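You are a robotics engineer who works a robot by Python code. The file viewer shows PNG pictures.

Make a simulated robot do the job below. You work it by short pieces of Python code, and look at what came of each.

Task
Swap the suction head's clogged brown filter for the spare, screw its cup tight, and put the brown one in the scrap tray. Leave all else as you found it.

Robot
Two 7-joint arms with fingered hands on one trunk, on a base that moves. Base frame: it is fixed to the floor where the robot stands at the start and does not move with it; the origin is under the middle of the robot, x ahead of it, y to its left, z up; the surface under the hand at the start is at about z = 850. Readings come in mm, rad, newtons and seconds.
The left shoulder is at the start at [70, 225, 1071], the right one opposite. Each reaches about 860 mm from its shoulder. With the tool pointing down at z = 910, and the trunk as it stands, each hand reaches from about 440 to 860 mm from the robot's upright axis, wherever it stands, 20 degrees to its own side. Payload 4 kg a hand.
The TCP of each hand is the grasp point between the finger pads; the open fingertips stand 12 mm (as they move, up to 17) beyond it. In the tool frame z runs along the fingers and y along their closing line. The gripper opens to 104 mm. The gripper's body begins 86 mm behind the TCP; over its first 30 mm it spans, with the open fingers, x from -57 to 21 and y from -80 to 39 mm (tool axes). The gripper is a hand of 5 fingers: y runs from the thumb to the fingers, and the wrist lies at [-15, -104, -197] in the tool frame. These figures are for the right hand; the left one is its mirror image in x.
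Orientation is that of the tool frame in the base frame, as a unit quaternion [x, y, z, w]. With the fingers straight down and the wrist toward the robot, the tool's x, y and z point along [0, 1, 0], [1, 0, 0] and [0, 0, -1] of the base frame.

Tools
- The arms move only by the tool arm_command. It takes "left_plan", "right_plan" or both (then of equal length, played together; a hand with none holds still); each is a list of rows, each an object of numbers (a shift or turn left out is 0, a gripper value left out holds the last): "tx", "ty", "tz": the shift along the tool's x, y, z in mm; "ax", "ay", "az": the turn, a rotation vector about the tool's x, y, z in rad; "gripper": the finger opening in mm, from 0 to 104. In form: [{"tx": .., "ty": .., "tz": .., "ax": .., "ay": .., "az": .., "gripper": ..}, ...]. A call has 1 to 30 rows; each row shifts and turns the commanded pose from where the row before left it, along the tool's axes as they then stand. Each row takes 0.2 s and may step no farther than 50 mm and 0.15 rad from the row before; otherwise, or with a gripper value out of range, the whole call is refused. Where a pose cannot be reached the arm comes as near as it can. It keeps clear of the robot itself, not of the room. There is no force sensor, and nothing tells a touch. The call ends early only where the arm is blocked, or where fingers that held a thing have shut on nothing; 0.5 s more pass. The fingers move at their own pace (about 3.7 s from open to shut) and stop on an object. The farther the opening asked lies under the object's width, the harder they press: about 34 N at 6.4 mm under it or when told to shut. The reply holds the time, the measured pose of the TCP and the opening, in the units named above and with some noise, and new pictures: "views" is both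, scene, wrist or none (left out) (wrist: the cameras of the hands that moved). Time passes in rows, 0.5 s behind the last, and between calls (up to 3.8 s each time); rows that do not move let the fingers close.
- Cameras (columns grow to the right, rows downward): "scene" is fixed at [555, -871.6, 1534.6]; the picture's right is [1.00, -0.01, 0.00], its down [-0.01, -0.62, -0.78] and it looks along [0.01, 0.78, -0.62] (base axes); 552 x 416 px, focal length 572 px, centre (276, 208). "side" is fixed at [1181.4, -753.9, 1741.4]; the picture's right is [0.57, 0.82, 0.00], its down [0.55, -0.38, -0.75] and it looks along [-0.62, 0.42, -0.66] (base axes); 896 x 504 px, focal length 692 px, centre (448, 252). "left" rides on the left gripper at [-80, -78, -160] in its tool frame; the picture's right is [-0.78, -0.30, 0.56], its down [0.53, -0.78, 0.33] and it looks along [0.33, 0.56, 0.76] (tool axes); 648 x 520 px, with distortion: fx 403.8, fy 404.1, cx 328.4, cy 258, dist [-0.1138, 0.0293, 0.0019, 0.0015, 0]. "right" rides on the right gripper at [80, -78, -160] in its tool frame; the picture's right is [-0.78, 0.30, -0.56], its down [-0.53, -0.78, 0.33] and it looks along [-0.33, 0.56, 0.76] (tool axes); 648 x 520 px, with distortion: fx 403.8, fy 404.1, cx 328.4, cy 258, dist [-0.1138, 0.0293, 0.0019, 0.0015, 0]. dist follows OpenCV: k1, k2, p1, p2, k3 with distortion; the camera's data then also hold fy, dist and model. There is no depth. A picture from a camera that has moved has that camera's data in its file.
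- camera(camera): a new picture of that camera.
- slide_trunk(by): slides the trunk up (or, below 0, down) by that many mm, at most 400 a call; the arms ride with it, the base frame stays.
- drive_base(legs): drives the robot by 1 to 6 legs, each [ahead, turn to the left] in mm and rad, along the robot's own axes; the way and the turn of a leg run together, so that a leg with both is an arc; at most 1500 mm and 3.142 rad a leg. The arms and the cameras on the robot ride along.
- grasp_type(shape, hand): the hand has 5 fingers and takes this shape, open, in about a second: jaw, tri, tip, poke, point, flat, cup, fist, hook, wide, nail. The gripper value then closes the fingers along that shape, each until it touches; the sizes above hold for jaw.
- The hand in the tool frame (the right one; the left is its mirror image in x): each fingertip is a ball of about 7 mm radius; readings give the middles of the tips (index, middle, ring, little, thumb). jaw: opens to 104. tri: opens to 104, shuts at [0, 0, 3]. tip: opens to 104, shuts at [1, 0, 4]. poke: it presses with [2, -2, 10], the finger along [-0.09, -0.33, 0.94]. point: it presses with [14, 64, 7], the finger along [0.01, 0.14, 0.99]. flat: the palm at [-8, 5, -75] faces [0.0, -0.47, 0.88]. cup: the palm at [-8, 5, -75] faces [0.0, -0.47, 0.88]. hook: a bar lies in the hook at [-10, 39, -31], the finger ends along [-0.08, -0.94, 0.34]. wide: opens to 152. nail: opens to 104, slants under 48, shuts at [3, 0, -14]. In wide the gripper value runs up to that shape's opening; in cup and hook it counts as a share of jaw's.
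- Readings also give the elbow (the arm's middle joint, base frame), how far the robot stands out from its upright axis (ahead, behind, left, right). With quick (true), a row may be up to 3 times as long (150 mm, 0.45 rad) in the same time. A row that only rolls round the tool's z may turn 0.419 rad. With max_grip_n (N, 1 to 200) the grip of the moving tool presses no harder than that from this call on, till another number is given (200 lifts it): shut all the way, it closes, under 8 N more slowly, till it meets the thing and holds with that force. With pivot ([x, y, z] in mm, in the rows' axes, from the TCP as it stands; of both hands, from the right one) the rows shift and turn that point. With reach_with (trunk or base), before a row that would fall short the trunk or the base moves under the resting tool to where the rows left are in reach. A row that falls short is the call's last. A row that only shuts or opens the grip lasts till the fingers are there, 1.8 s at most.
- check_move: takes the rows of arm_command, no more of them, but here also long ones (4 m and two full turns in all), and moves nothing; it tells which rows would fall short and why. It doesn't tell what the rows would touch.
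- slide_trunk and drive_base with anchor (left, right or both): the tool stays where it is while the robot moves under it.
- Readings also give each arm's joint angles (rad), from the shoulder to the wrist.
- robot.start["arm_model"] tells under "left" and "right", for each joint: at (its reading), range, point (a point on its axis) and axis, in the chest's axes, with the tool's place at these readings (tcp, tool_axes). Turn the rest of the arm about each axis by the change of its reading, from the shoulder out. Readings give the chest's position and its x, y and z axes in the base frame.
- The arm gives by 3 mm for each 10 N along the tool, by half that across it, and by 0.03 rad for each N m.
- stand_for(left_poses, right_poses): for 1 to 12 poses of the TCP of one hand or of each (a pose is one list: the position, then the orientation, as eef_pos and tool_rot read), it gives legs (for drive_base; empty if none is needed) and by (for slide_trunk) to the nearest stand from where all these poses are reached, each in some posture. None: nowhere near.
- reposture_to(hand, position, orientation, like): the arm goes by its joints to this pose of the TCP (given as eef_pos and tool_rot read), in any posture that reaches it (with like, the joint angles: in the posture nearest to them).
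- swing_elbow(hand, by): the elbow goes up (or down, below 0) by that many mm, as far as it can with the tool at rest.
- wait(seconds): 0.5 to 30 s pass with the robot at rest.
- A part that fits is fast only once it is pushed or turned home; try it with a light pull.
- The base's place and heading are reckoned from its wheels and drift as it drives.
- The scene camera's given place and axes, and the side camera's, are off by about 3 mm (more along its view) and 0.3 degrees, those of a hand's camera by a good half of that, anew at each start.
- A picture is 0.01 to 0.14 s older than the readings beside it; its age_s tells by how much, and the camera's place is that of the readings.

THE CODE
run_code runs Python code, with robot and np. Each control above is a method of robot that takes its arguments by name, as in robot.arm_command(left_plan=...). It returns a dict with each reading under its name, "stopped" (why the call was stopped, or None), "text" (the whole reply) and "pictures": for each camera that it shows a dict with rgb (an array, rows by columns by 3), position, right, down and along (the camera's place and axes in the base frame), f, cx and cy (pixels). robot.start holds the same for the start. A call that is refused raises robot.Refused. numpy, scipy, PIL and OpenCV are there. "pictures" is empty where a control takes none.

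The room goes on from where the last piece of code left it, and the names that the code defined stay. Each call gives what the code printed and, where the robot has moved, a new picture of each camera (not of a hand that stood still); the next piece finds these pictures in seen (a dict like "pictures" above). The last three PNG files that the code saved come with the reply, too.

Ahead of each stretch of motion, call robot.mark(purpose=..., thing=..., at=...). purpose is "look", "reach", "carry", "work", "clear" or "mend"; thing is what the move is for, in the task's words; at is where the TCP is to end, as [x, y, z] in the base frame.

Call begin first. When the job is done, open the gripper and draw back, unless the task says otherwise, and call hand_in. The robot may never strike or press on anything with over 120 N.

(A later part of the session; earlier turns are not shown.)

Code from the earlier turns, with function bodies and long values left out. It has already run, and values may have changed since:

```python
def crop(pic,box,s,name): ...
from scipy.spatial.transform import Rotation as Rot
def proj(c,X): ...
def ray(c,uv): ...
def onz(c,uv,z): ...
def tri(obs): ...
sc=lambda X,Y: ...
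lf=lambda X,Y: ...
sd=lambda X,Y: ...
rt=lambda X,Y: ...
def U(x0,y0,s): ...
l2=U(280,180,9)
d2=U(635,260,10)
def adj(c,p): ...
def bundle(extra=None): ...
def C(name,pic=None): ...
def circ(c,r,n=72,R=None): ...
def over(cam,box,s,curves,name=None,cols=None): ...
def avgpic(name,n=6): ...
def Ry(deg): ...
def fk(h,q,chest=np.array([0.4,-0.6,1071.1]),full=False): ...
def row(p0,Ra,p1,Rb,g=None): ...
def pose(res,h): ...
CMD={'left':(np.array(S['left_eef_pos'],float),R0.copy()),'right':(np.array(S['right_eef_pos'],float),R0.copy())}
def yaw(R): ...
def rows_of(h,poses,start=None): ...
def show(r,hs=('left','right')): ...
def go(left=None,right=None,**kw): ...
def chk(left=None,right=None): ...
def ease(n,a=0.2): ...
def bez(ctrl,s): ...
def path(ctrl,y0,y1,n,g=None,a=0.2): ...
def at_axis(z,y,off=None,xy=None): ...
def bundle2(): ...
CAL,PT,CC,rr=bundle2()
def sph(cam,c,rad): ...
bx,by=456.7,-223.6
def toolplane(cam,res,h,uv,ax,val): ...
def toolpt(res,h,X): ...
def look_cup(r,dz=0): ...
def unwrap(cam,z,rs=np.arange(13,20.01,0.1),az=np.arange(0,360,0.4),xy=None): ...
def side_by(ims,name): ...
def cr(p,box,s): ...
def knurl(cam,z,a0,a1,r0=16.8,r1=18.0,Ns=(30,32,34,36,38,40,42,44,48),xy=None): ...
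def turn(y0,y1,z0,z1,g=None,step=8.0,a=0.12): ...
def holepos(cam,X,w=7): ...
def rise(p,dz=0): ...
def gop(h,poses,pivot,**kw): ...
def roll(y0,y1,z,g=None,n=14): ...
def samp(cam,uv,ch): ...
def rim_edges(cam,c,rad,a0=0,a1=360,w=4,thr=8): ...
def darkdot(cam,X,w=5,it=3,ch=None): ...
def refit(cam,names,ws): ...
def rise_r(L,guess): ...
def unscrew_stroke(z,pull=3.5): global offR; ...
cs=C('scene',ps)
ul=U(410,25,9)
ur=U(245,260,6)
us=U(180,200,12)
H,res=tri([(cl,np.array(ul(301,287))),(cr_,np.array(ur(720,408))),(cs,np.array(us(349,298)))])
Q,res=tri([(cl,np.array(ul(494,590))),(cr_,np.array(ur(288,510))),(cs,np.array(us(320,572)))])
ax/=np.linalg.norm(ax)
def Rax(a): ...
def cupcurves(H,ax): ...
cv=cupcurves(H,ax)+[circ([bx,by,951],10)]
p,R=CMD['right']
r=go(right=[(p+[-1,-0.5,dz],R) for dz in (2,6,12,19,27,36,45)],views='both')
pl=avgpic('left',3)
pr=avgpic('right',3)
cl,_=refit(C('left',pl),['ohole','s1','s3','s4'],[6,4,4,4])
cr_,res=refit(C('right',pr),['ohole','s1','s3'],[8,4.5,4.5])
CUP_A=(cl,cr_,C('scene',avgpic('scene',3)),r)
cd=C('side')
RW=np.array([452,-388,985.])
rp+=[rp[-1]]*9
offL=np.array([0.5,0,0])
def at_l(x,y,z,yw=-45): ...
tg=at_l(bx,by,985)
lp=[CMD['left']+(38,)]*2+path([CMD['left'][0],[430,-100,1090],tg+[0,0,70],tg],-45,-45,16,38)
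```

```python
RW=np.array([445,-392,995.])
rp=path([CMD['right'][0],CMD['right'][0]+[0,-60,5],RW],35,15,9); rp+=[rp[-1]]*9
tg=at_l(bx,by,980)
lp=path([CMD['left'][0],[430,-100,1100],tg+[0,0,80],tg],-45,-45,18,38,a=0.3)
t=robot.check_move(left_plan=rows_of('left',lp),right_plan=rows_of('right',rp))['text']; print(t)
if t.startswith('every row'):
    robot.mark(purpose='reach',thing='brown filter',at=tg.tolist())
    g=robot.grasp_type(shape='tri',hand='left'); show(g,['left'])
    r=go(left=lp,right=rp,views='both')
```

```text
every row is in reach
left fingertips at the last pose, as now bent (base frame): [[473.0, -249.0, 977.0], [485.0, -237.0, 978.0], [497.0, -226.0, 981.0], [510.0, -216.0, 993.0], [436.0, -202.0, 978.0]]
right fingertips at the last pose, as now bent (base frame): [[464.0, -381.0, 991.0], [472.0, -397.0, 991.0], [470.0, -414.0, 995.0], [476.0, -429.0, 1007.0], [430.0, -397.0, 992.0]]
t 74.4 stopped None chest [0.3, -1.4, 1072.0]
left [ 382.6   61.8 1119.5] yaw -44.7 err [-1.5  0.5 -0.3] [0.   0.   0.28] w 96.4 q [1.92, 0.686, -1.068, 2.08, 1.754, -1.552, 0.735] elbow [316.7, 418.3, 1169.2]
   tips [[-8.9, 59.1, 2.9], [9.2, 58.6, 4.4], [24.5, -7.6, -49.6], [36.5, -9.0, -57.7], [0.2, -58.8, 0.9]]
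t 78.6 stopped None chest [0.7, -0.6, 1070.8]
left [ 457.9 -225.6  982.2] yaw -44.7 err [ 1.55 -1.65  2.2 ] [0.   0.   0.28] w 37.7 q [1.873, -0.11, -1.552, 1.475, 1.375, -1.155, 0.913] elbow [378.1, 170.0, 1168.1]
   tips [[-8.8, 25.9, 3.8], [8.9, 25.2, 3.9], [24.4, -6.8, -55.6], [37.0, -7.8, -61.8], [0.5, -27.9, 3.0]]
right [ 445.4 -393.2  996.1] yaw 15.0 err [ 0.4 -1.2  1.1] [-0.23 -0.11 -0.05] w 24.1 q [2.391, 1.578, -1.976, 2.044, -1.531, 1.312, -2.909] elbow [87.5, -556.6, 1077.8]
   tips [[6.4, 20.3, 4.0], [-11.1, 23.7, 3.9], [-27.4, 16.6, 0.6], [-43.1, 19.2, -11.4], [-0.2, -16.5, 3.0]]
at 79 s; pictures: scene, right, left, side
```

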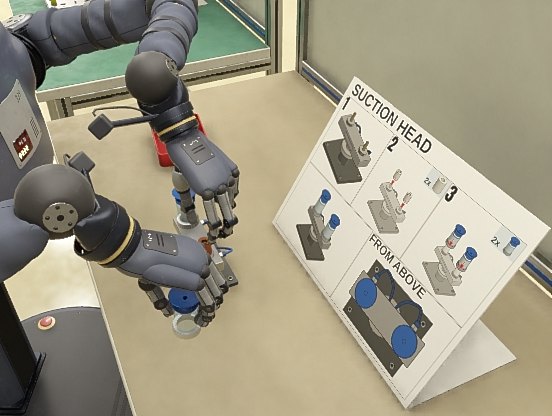

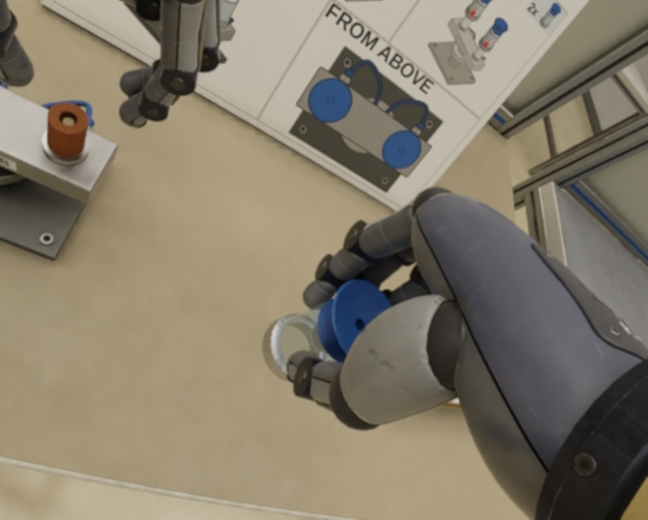

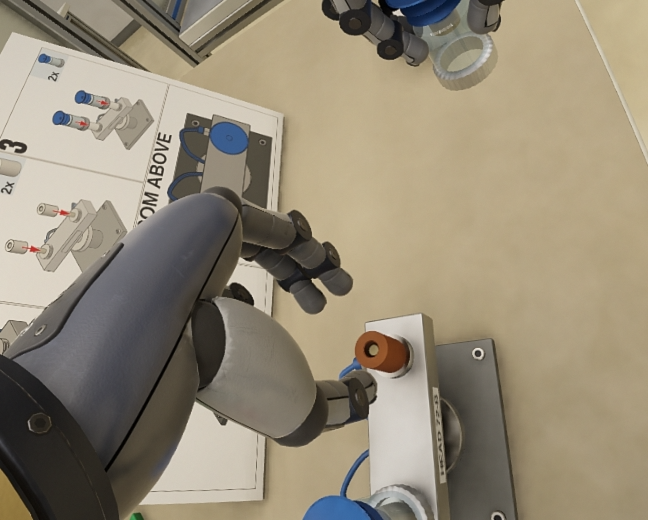

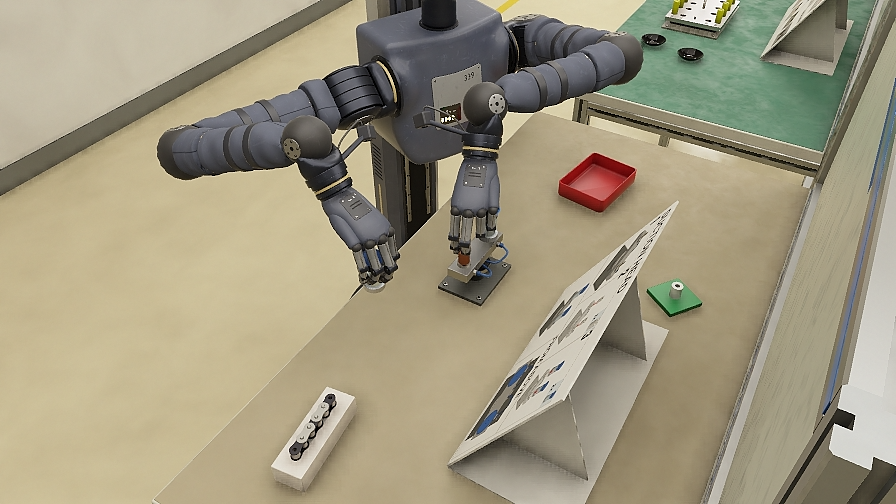

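```python
pl=avgpic('left',4); pr=avgpic('right',4)
cv=[circ([bx,by,948],10),circ([bx,by,948],4.5),circ([bx,by,922],13),np.array([PT[k] for k in ('s1','s3','c1','c2')])]
over(C('left',pl),(300,250,510,430),5,cv,'a.png')
p,R=pose(r,'left')
over(C('right',pr),(0,30,170,260),4,cv+[sph(C('right',pr),p+R@np.array(r['left_fingertips'][i]),7) for i in (0,1,4)],'b.png')
over(C('left',pl),(345,320,420,390),12,[],'c.png')
def fkp(res,h):
    ax=np.array(res['chest axes']).T
    p,R=fk(h,res[h+'_joint angles'],np.zeros(3)); return ax@p+res['chest position']
print(fkp(r,'left'),fkp(r,'right'),CMD['left'][0],CMD['right'][0])
```

```text
[ 458.31 -225.74  981.08] [ 446.02 -393.18  995.36] [ 456.35 -223.95  980.  ] [ 445. -392.  995.]
at 79 s; pictures: a.png, b.png, c.png
```

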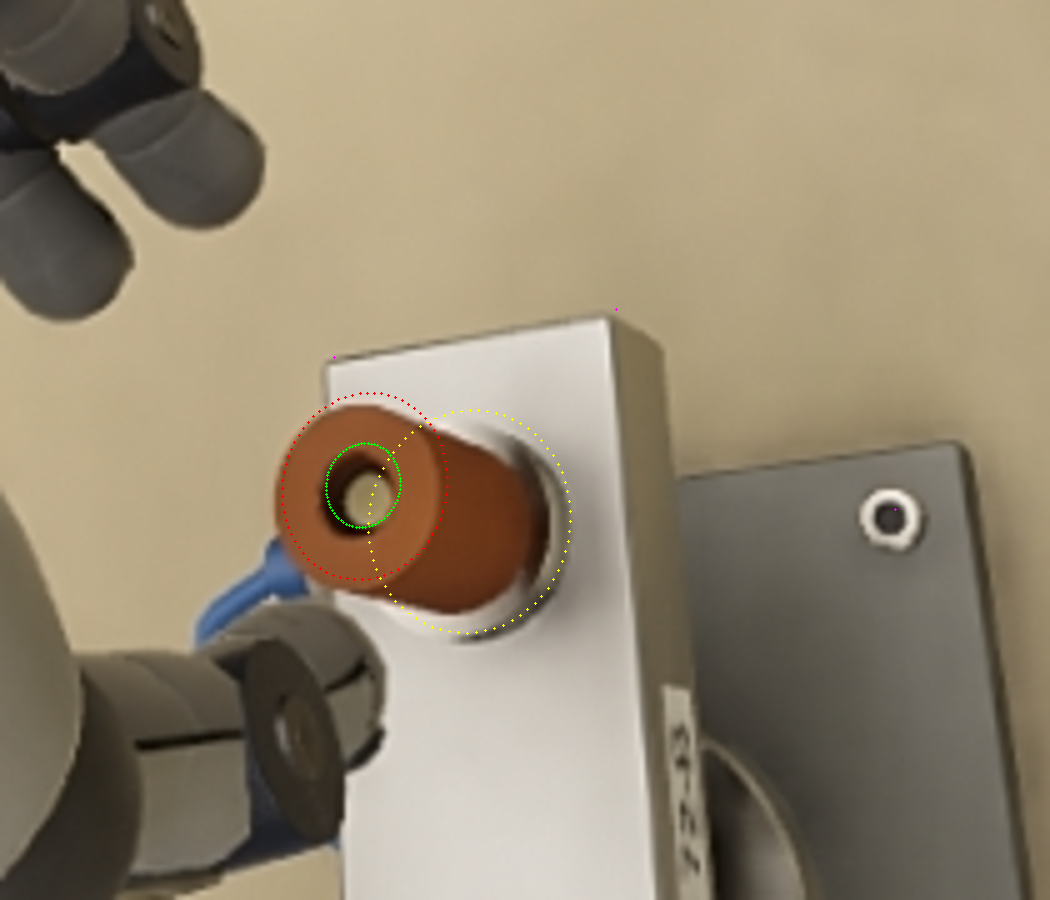

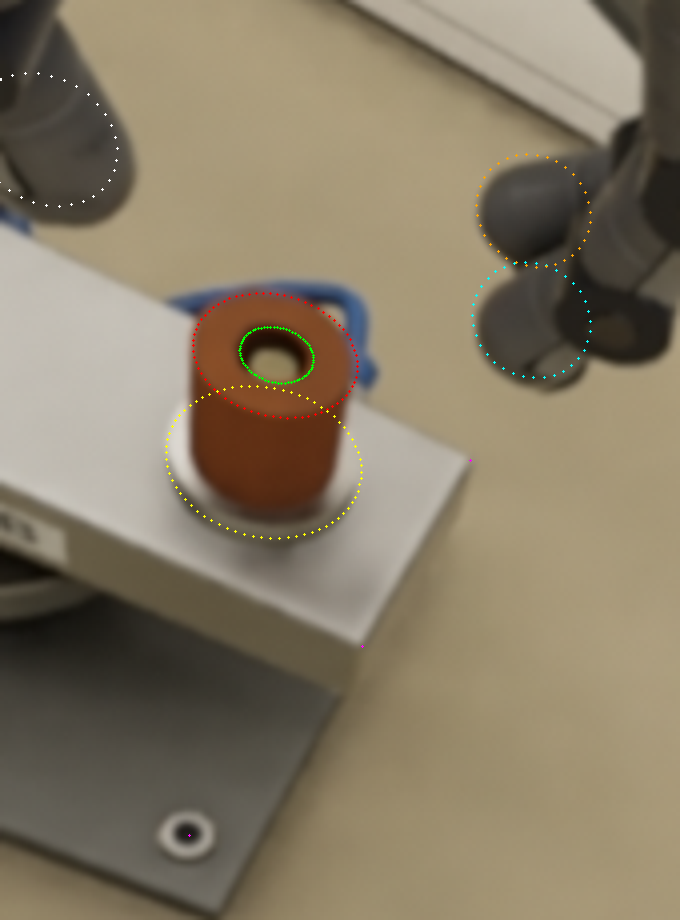

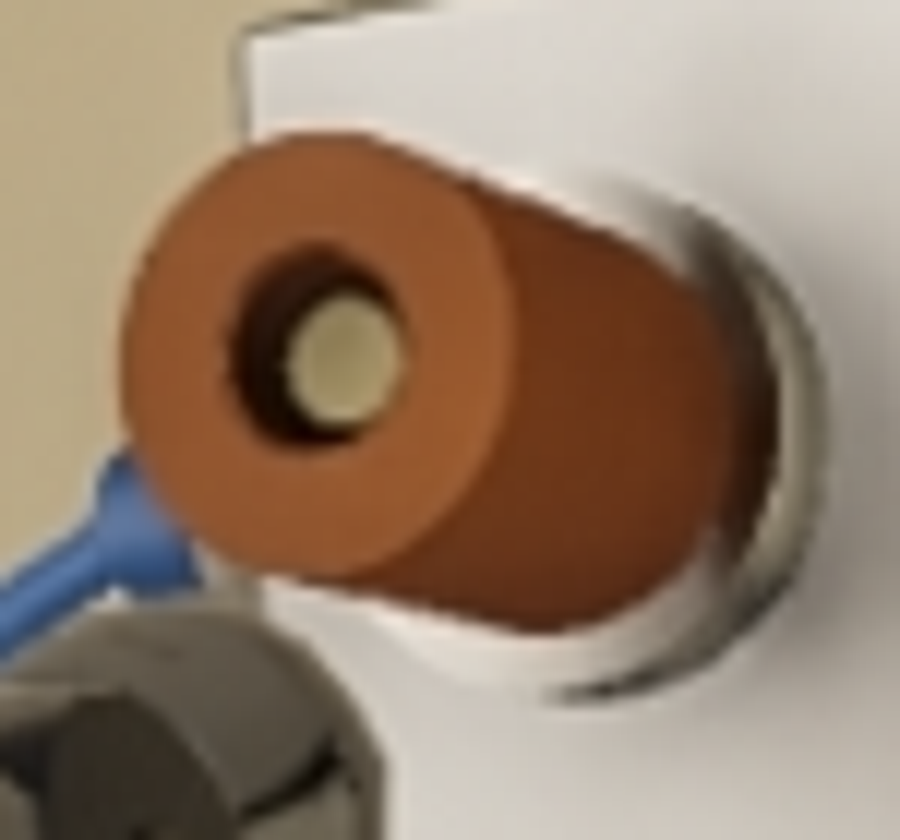

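```python
CMD['left']=(np.array([457.6,-226.2,981.5]),Ry(-44.75))
YL=-44.75
offL=np.array([0,0.6,0])
tg=at_l(bx,by,941.5)
robot.mark(purpose='reach',thing='brown filter',at=tg.tolist())
lp=[(at_l(bx,by,z),Ry(YL),g) for z,g in ((973,34),(958,32),(946,32),(941.5,32),(941.5,0))]
r=go(left=lp,max_grip_n=8,views='both')
pl=avgpic('left',4); pr=avgpic('right',4); BROWN_ON=(pl,pr,r)
over(C('left',pl),(260,250,470,430),5,cv,'a.png')
over(C('right',pr),(0,30,170,260),4,cv,'b.png')
```

```text
t 81.8 stopped None chest [0.8, -0.5, 1071.3]
left [ 456.6 -218.8  941.3] yaw -45.1 err [ 0.32  4.38 -0.2 ] [ 0.    0.   -0.33] w 16.5 q [1.826, -0.091, -1.62, 1.536, 1.309, -1.096, 0.967] elbow [387.1, 177.3, 1154.1]
   tips [[-9.1, 17.8, 3.3], [9.1, 12.1, 3.1], [24.9, -7.1, -60.0], [35.7, -8.2, -66.0], [0.0, -12.7, 2.2]]
at 82 s; pictures: scene, left, side, a.png, b.png
```

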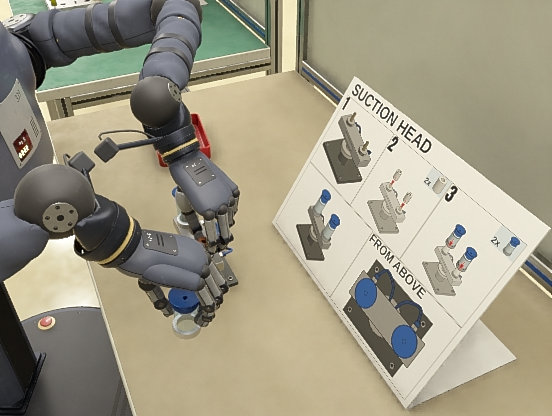

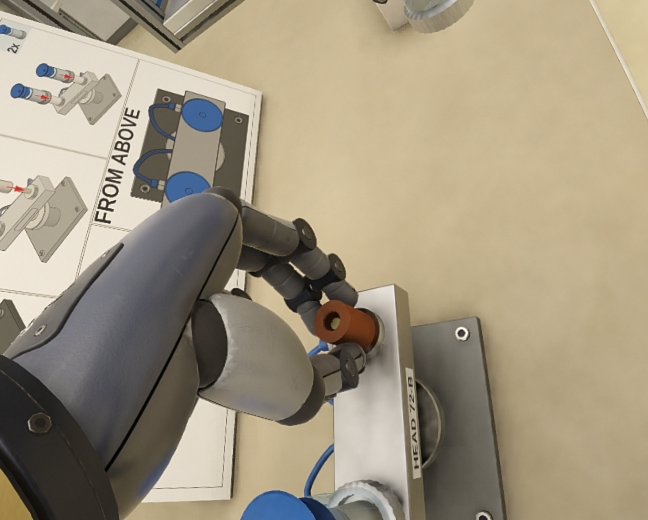

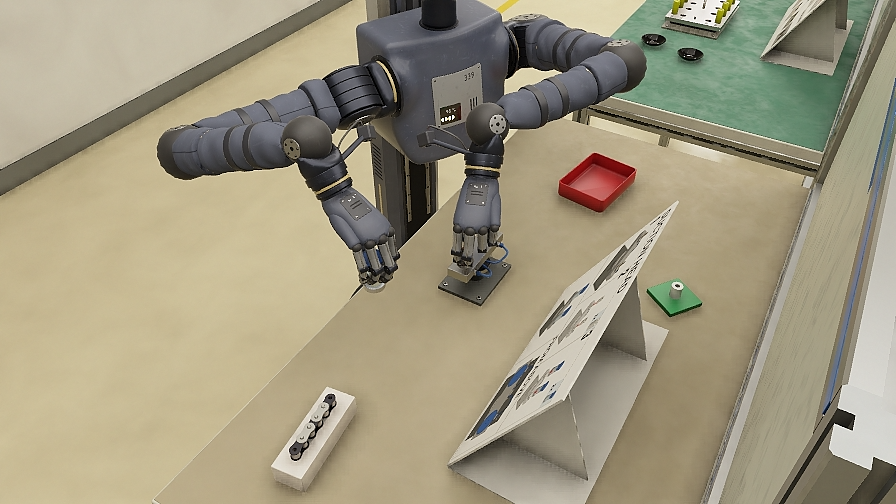

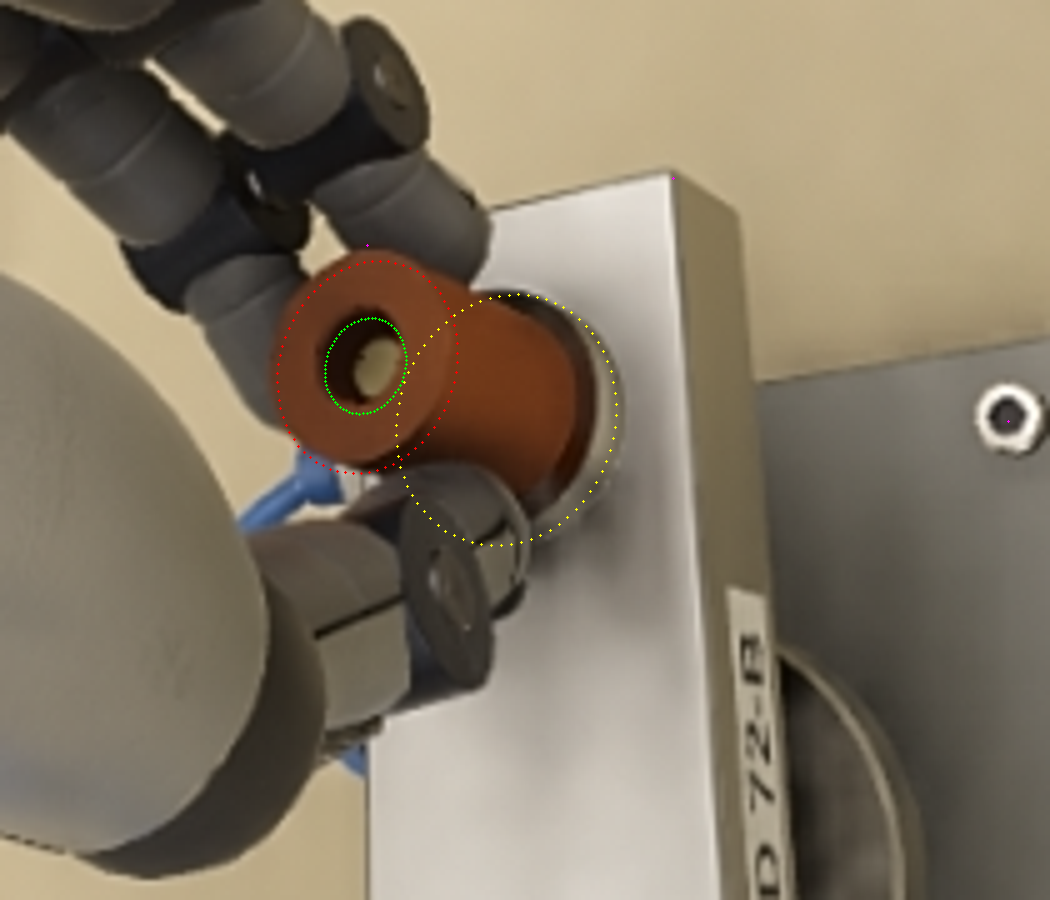

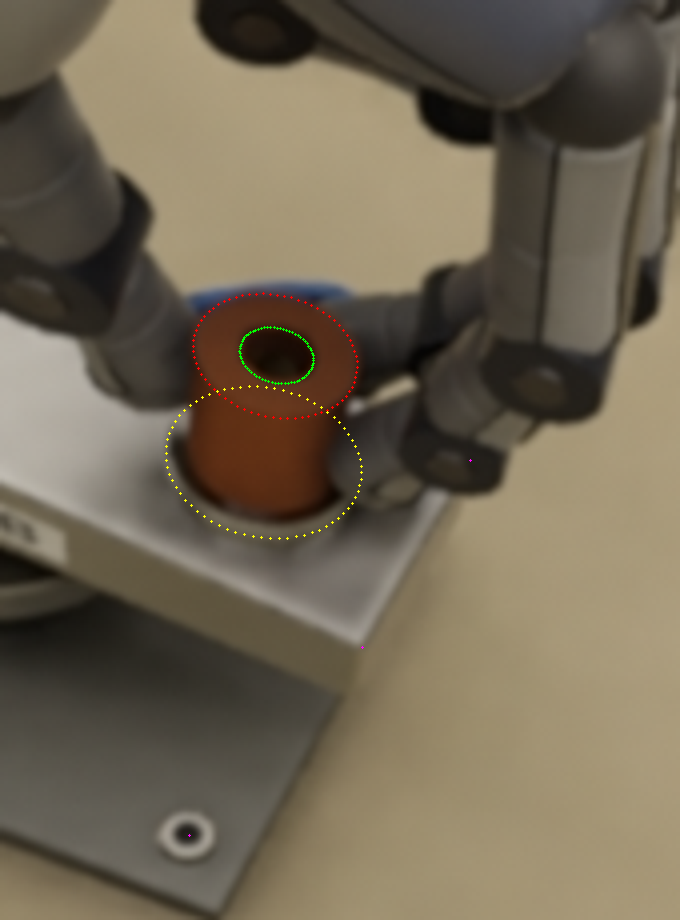

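```python
print(fkp(r,'left'))
p,R=CMD['left']
robot.mark(purpose='work',thing='brown filter',at=(p+[0,0,40]).tolist())
r=go(left=[(p+[0,0,dz],R) for dz in (2,6,12,19,26,33,40)],views='both')
print(fkp(r,'left'))
pl=avgpic('left',4); pr=avgpic('right',4); BROWN_UP=(pl,pr,r)
over(C('left',pl),(280,250,490,430),5,cv,'a.png')
over(C('right',pr),(0,30,170,260),4,cv,'b.png')
```

```text
[ 456.32 -219.97  941.54]
t 83.6 stopped None chest [0.6, -0.8, 1071.3]
left [ 454.7 -222.5  981.2] yaw -45.1 err [-1.58  0.68 -0.3 ] [-0.09  0.21 -0.33] w 13.5 q [1.874, -0.098, -1.552, 1.497, 1.377, -1.154, 0.916] elbow [381.1, 174.5, 1170.2]
   tips [[-9.1, 16.9, 4.4], [9.1, 9.4, 3.1], [24.7, -4.4, -66.0], [37.1, -6.2, -70.2], [0.4, -10.9, 1.8]]
[ 454.73 -222.52  981.02]
at 84 s; pictures: scene, left, side, a.png, b.png
```

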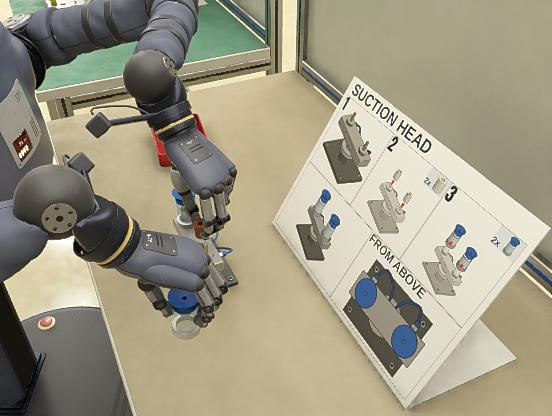

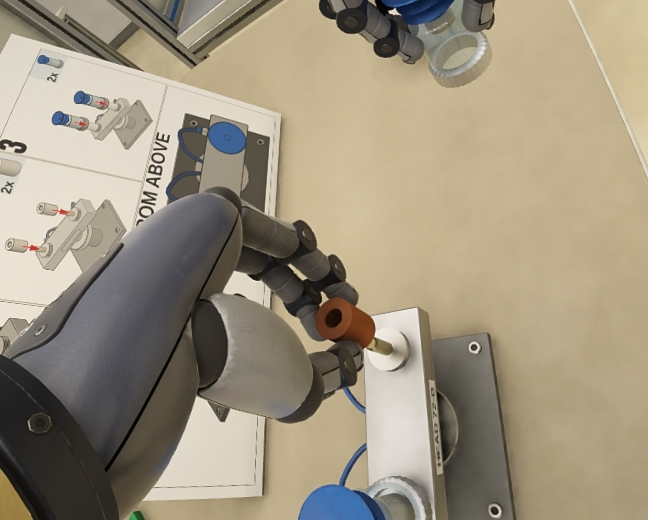

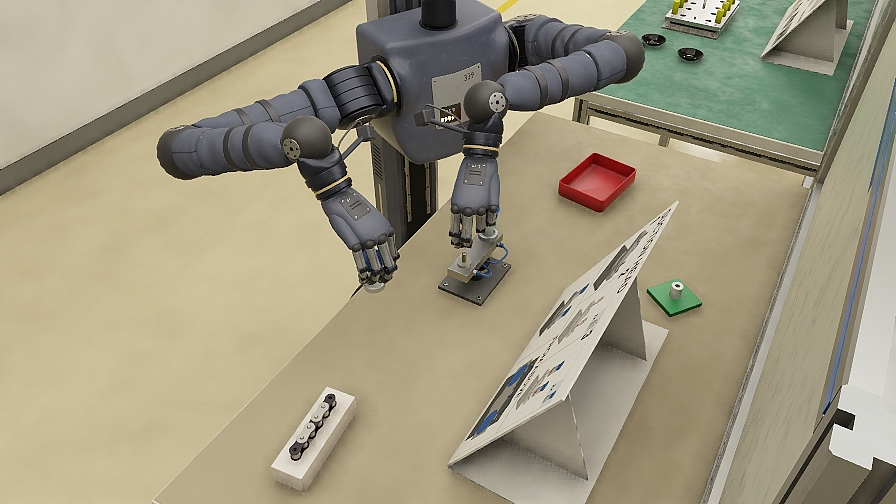

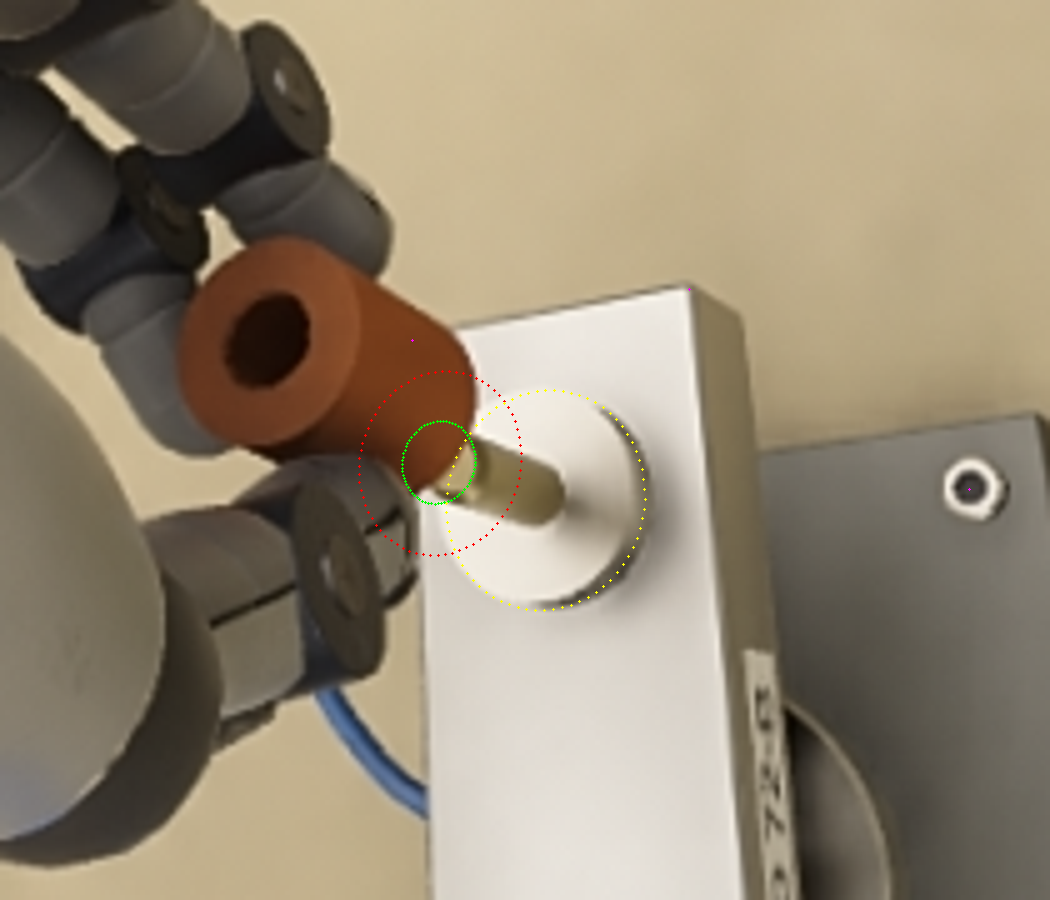

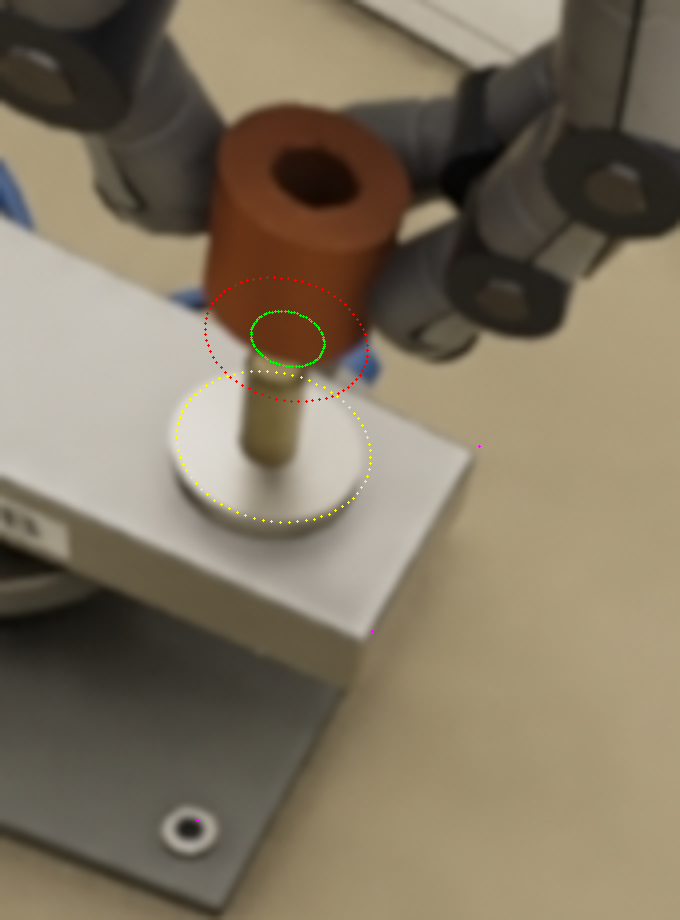

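```python
def dark_c(p,box,thr=None,ch=0):
    g=np.asarray(p['rgb'],float)[box[1]:box[3],box[0]:box[2],ch]
    thr=thr or (g.min()+np.median(g))/2
    m=np.clip(thr-g,0,10); yy,xx=np.mgrid[:g.shape[0],:g.shape[1]]
    return np.array([box[0]+(m*xx).sum()/m.sum()+.5,box[1]+(m*yy).sum()/m.sum()+.5])
bb=(321,305,347,331)
print(dark_c(r['pictures']['left'],bb),dark_c(pl,bb))
w=robot.wait(seconds=1.0); show(w)
p2=avgpic('left',2); print(dark_c(p2,bb))
```

```text
[333.76 318.2 ] [333.75 318.2 ]
t 84.6 stopped None chest [0.7, -0.7, 1071.3]
left [ 455.1 -222.2  981.1] yaw -45.1 err [-1.18  0.98 -0.4 ] [ 0.    0.   -0.33] w 13.0 q [1.874, -0.098, -1.552, 1.497, 1.377, -1.154, 0.918] elbow [381.1, 174.5, 1170.2]
   tips [[-9.1, 16.9, 4.4], [9.1, 9.4, 3.1], [24.7, -4.4, -66.0], [37.1, -6.2, -70.2], [0.4, -10.9, 1.8]]
right [ 444.9 -393.   995.3] yaw 15.0 err [-0.1 -1.   0.3] [-0.23 -0.11 -0.05] w 24.1 q [2.391, 1.58, -1.976, 2.046, -1.532, 1.311, -2.909] elbow [84.5, -553.1, 1076.0]
   tips [[6.4, 20.3, 4.0], [-11.1, 23.7, 3.9], [-27.4, 16.6, 0.6], [-43.1, 19.2, -11.4], [-0.2, -16.5, 3.0]]
[332.62 318.56]
at 85 s; pictures: scene, side
```

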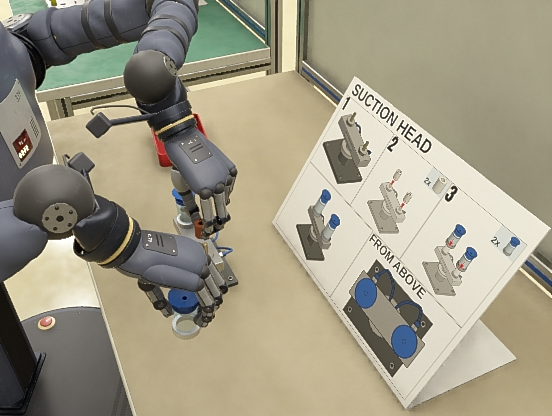

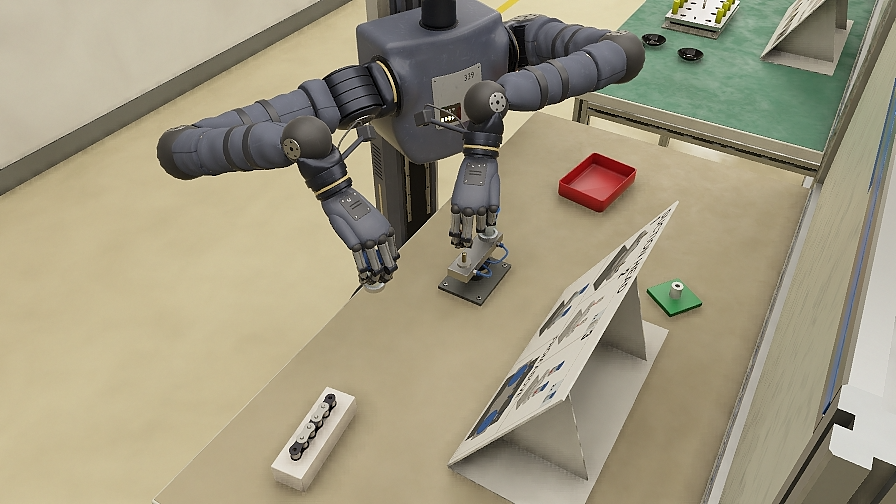

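```python
side_by([cr(BROWN_ON[0],(295,280,395,375),5),cr(pl,(295,280,395,375),5),cr(p2,(295,280,395,375),5)],'a.png')
side_by([cr(pr,(30,40,130,170),6),cr(avgpic('right',2),(30,40,130,170),6)],'b.png')
CMD['left']=(CMD['left'][0]+[-1.2,0.8,-0.3],Ry(-45)); YL=-45
p=CMD['left'][0]
TR=np.array([372,200,873.5])
lp=path([p,p+[5,0,120],[440,0,1070],TR+[0,0,200],TR+[0,0,25]],-45,-45,19,a=0.25)
print(np.array([q[0] for q in lp]))
print([round(np.linalg.norm([x['tx'],x['ty'],x['tz']]),1) for x in rows_of('left',lp)])
chk(left=lp+[(TR,Ry(-45))])
```

```text
[[ 455.36 -222.02  988.83]
 [ 455.67 -219.61 1001.56]
 [ 455.6  -212.33 1017.49]
 [ 454.55 -196.71 1034.26]
 [ 452.02 -172.06 1048.28]
 [ 448.08 -141.35 1057.8 ]
 [ 442.8  -106.05 1063.39]
 [ 436.31  -67.59 1065.45]
 [ 428.79  -27.35 1064.22]
 [ 420.47   13.29 1059.78]
 [ 411.66   52.99 1052.05]
 [ 402.71   90.43 1040.76]
 [ 394.03  124.32 1025.51]
 [ 386.08  153.4  1005.72]
 [ 379.38  176.44  980.66]
 [ 374.96  190.85  953.29]
 [ 372.83  197.5   928.71]
 [ 372.11  199.68  909.69]
 [ 372.    200.    898.5 ]]
[np.float64(7.6), np.float64(13.0), np.float64(17.5), np.float64(22.9), np.float64(28.5), np.float64(32.4), np.float64(36.1), np.float64(39.1), np.float64(41.0), np.float64(41.7), np.float64(41.4), np.float64(40.1), np.float64(38.2), np.float64(36.1), np.float64(34.7), np.float64(31.2), np.float64(25.6), np.float64(19.2), np.float64(11.2)]
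every row is in reach
left fingertips at the last pose, as now bent (base frame): [[377.0, 183.0, 869.0], [384.0, 201.0, 870.0], [387.0, 222.0, 939.0], [394.0, 231.0, 943.0], [364.0, 209.0, 871.0]]
at 85 s; pictures: scene, side, a.png, b.png
```

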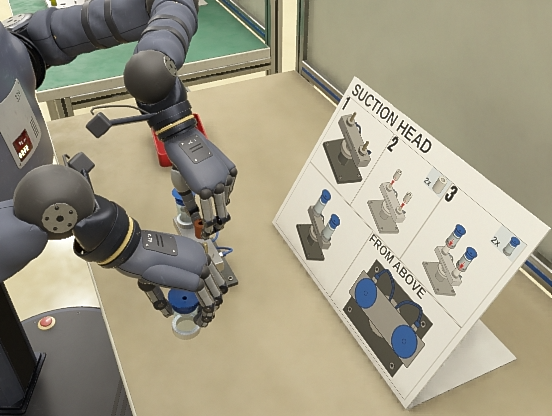

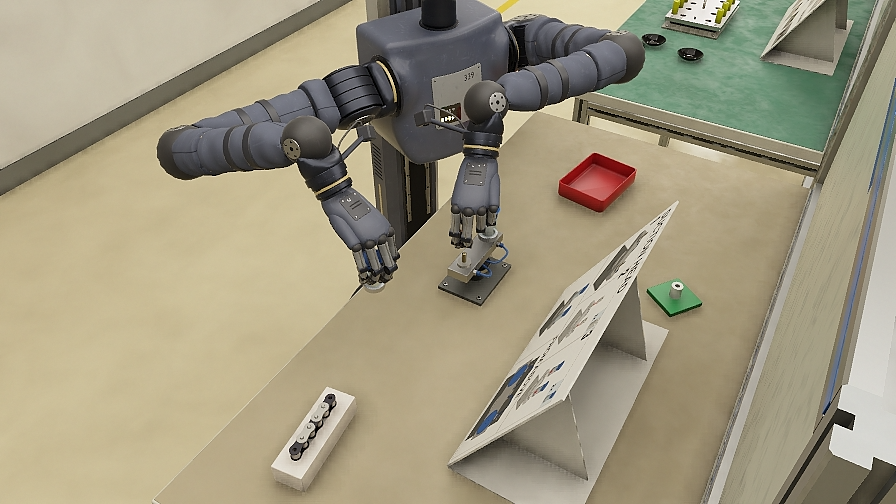

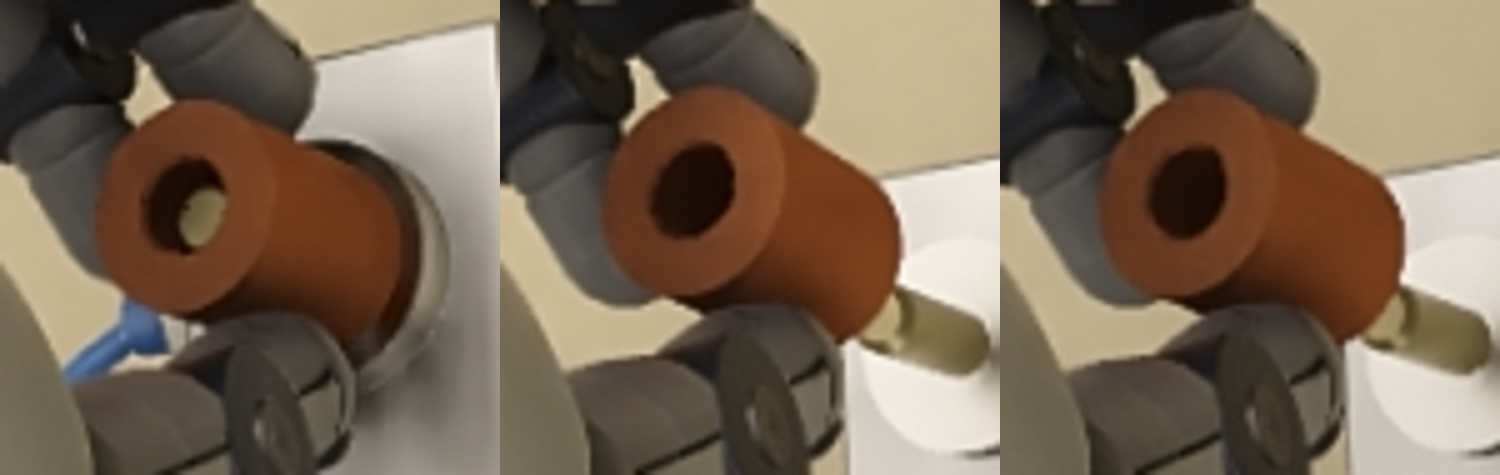

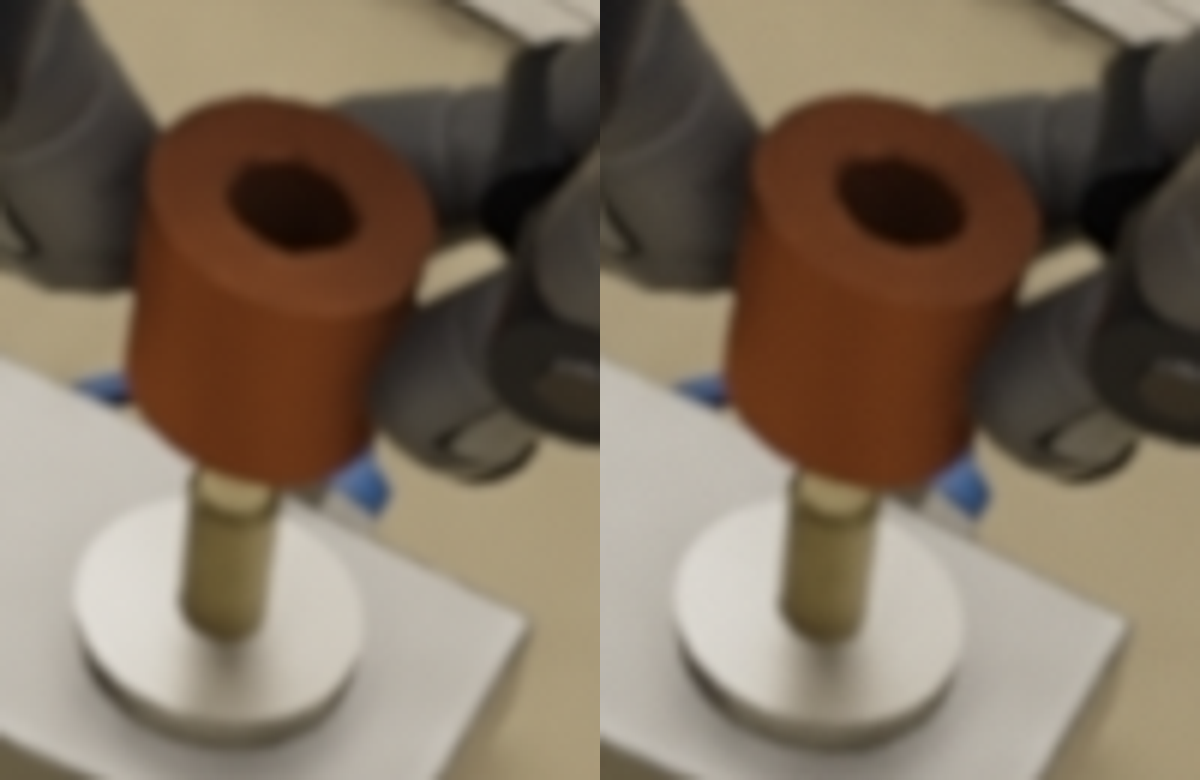

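```python
lp=path([p,p+[5,0,120],[440,0,1070],TR+[0,0,200],TR+[0,0,5]],-45,-45,20,a=0.25)
robot.mark(purpose='carry',thing='brown filter',at=TR.tolist())
r=go(left=lp,views='both')
pl=avgpic('left',3)
over(C('left',pl),(260,230,470,430),5,[],'a.png')
over(C('side',r['pictures']['side']),(545,120,650,225),8,[],'b.png')
PR_STEM=avgpic('right',5); over(C('right',PR_STEM),(0,30,170,260),4,[],'c.png')
```

```text
t 89.0 stopped None chest [0.8, -0.4, 1070.6]
left [371.6 201.  878. ] yaw -45.1 err [-0.4  1.  -0.5] [-0.09  0.21 -0.08] w 13.0 q [1.515, 1.408, -1.491, 2.48, 1.382, -0.977, 0.344] elbow [144.2, 545.7, 1068.3]
   tips [[-9.1, 16.9, 4.4], [8.2, 10.1, 2.9], [24.7, -4.4, -66.0], [37.1, -6.2, -70.2], [-0.9, -12.4, 3.2]]
Traceback (most recent call last):
  File "code36", line 7, in <module>
    over(C('side',r['pictures']['side']),(545,120,650,225),8,[],'b.png')
                  ~~~~~~~~~~~~~^^^^^^^^
KeyError: 'side'
at 89 s; pictures: scene, left, side, a.png
```

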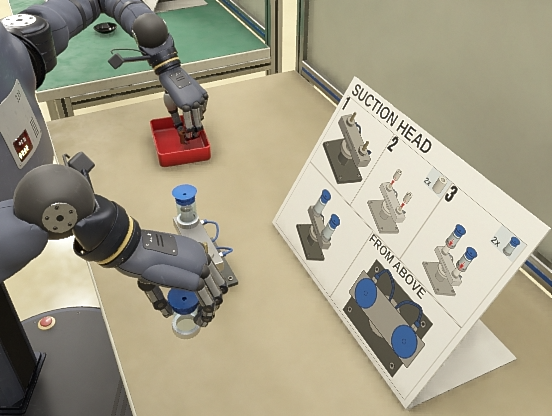

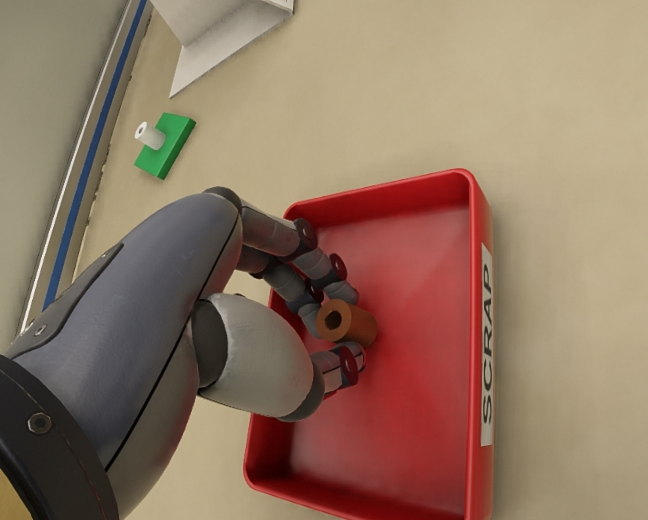

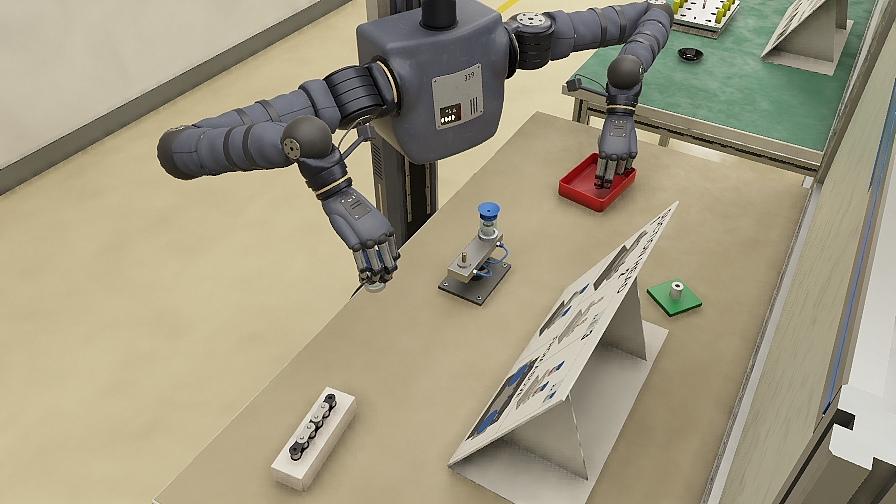

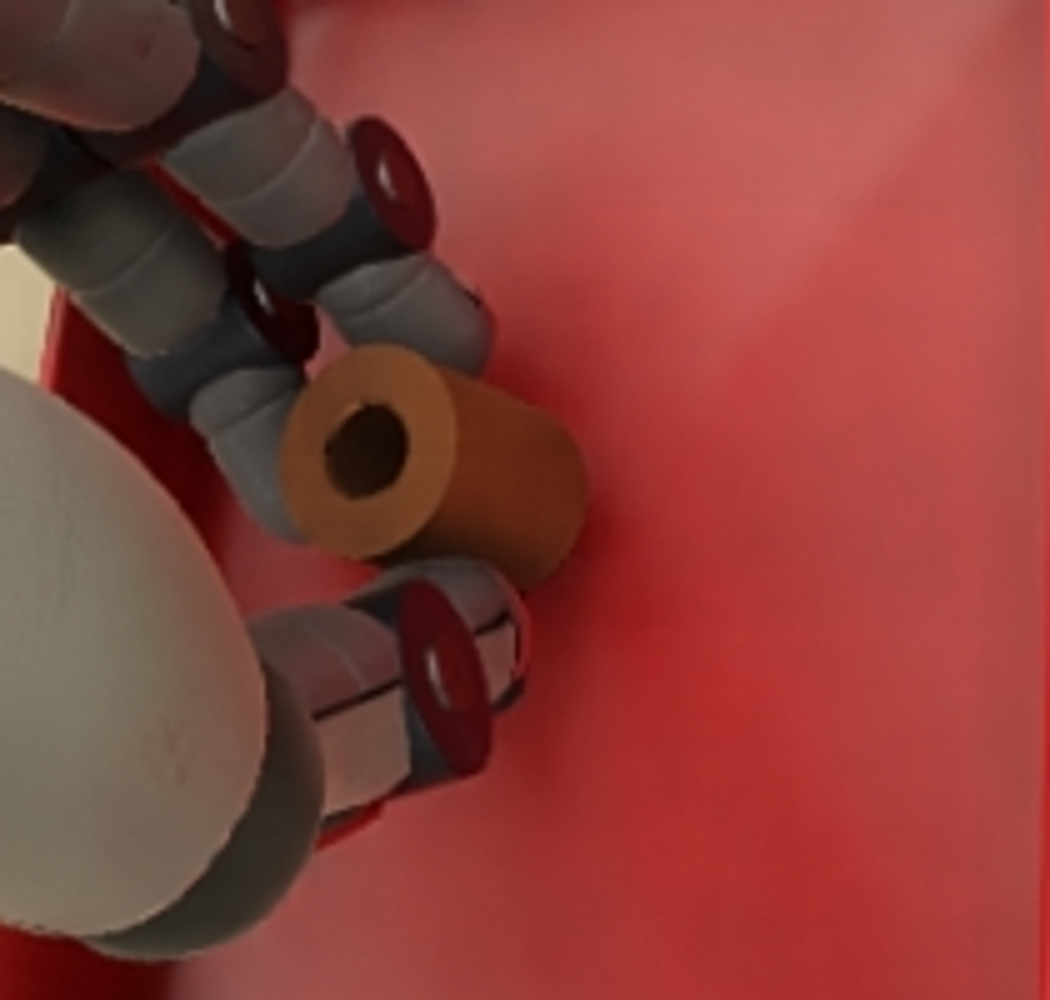

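```python
PR_STEM=avgpic('right',5)
cam=C('left',pl)
uv=darkdot(cam,PT['spare'],4); print(uv,proj(cam,PT['spare']))
SP,res=tri([(cam,uv),(CC['side'],np.array(d2(425,258))),(CC['left'],np.array(l2(279,326))),(CUP_A[1],np.array([225+484/9,10+209/9]))]); print(SP,res)
p,R=CMD['left']
robot.mark(purpose='carry',thing='brown filter',at=TR.tolist())
r=go(left=[(TR+[0,0,1.5],R),(TR,R),(TR,R,36)],views='wrist')
tg=at_l(SP[0],SP[1],912)
lp=path([TR,TR+[0,0,110],[530,160,975],tg+[-10,10,75],tg],-45,-45,16,36,a=0.25)
print(np.array([q[0] for q in lp]))
t=robot.check_move(left_plan=rows_of('left',lp))['text']; print(t)
if t.startswith('every row') and r['left_width']>30:
    robot.mark(purpose='reach',thing='spare filter',at=tg.tolist())
    r=go(left=lp,views='both')
```

```text
[140.42 131.05] [142.29 127.84]
[687.89  78.42 881.51] [ 1.65 -0.66  0.78  0.1  -0.99  1.03  1.05 -0.68]
t 90.9 stopped None chest [0.7, -0.4, 1070.6]
left [372.  202.8 872.1] yaw -45.1 err [ 0.   2.8 -1.4] [-0.04  0.11 -0.08] w 35.7 q [1.503, 1.41, -1.497, 2.478, 1.365, -0.965, 0.344] elbow [141.9, 546.8, 1068.2]
   tips [[-9.5, 24.9, 4.0], [8.1, 25.7, 2.8], [24.6, -5.7, -57.5], [36.0, -7.7, -64.0], [0.3, -25.9, 3.0]]
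[[372.41 199.9  882.4 ]
 [375.36 199.12 897.76]
 [384.45 196.64 916.9 ]
 [403.35 191.19 936.21]
 [428.75 183.43 950.4 ]
 [458.97 173.66 960.32]
 [492.37 162.25 966.65]
 [527.33 149.64 969.84]
 [562.29 136.31 970.17]
 [595.71 122.85 967.69]
 [626.06 109.87 962.27]
 [651.88  98.1  953.6 ]
 [671.72  88.28 941.13]
 [682.09  82.55 928.41]
 [686.27  79.84 918.05]
 [687.47  78.84 912.  ]]
every row is in reach
left fingertips at the last pose, as now bent (base frame): [[699.0, 56.0, 907.0], [711.0, 68.0, 908.0], [701.0, 102.0, 968.0], [707.0, 111.0, 975.0], [669.0, 99.0, 908.0]]
t 94.6 stopped None chest [0.2, 0.0, 1073.3]
left [685.6  79.  908.7] yaw -45.1 err [-1.87  0.16 -3.3 ] [ 0.06  0.15 -0.08] w 35.7 q [1.567, 0.447, -1.454, 1.157, 1.578, -1.031, -0.093] elbow [375.1, 351.2, 1075.8]
   tips [[-9.5, 24.9, 4.0], [8.1, 25.7, 2.8], [25.2, -7.1, -54.1], [36.6, -8.3, -62.3], [0.3, -25.9, 3.0]]
at 95 s; pictures: scene, left, side
```

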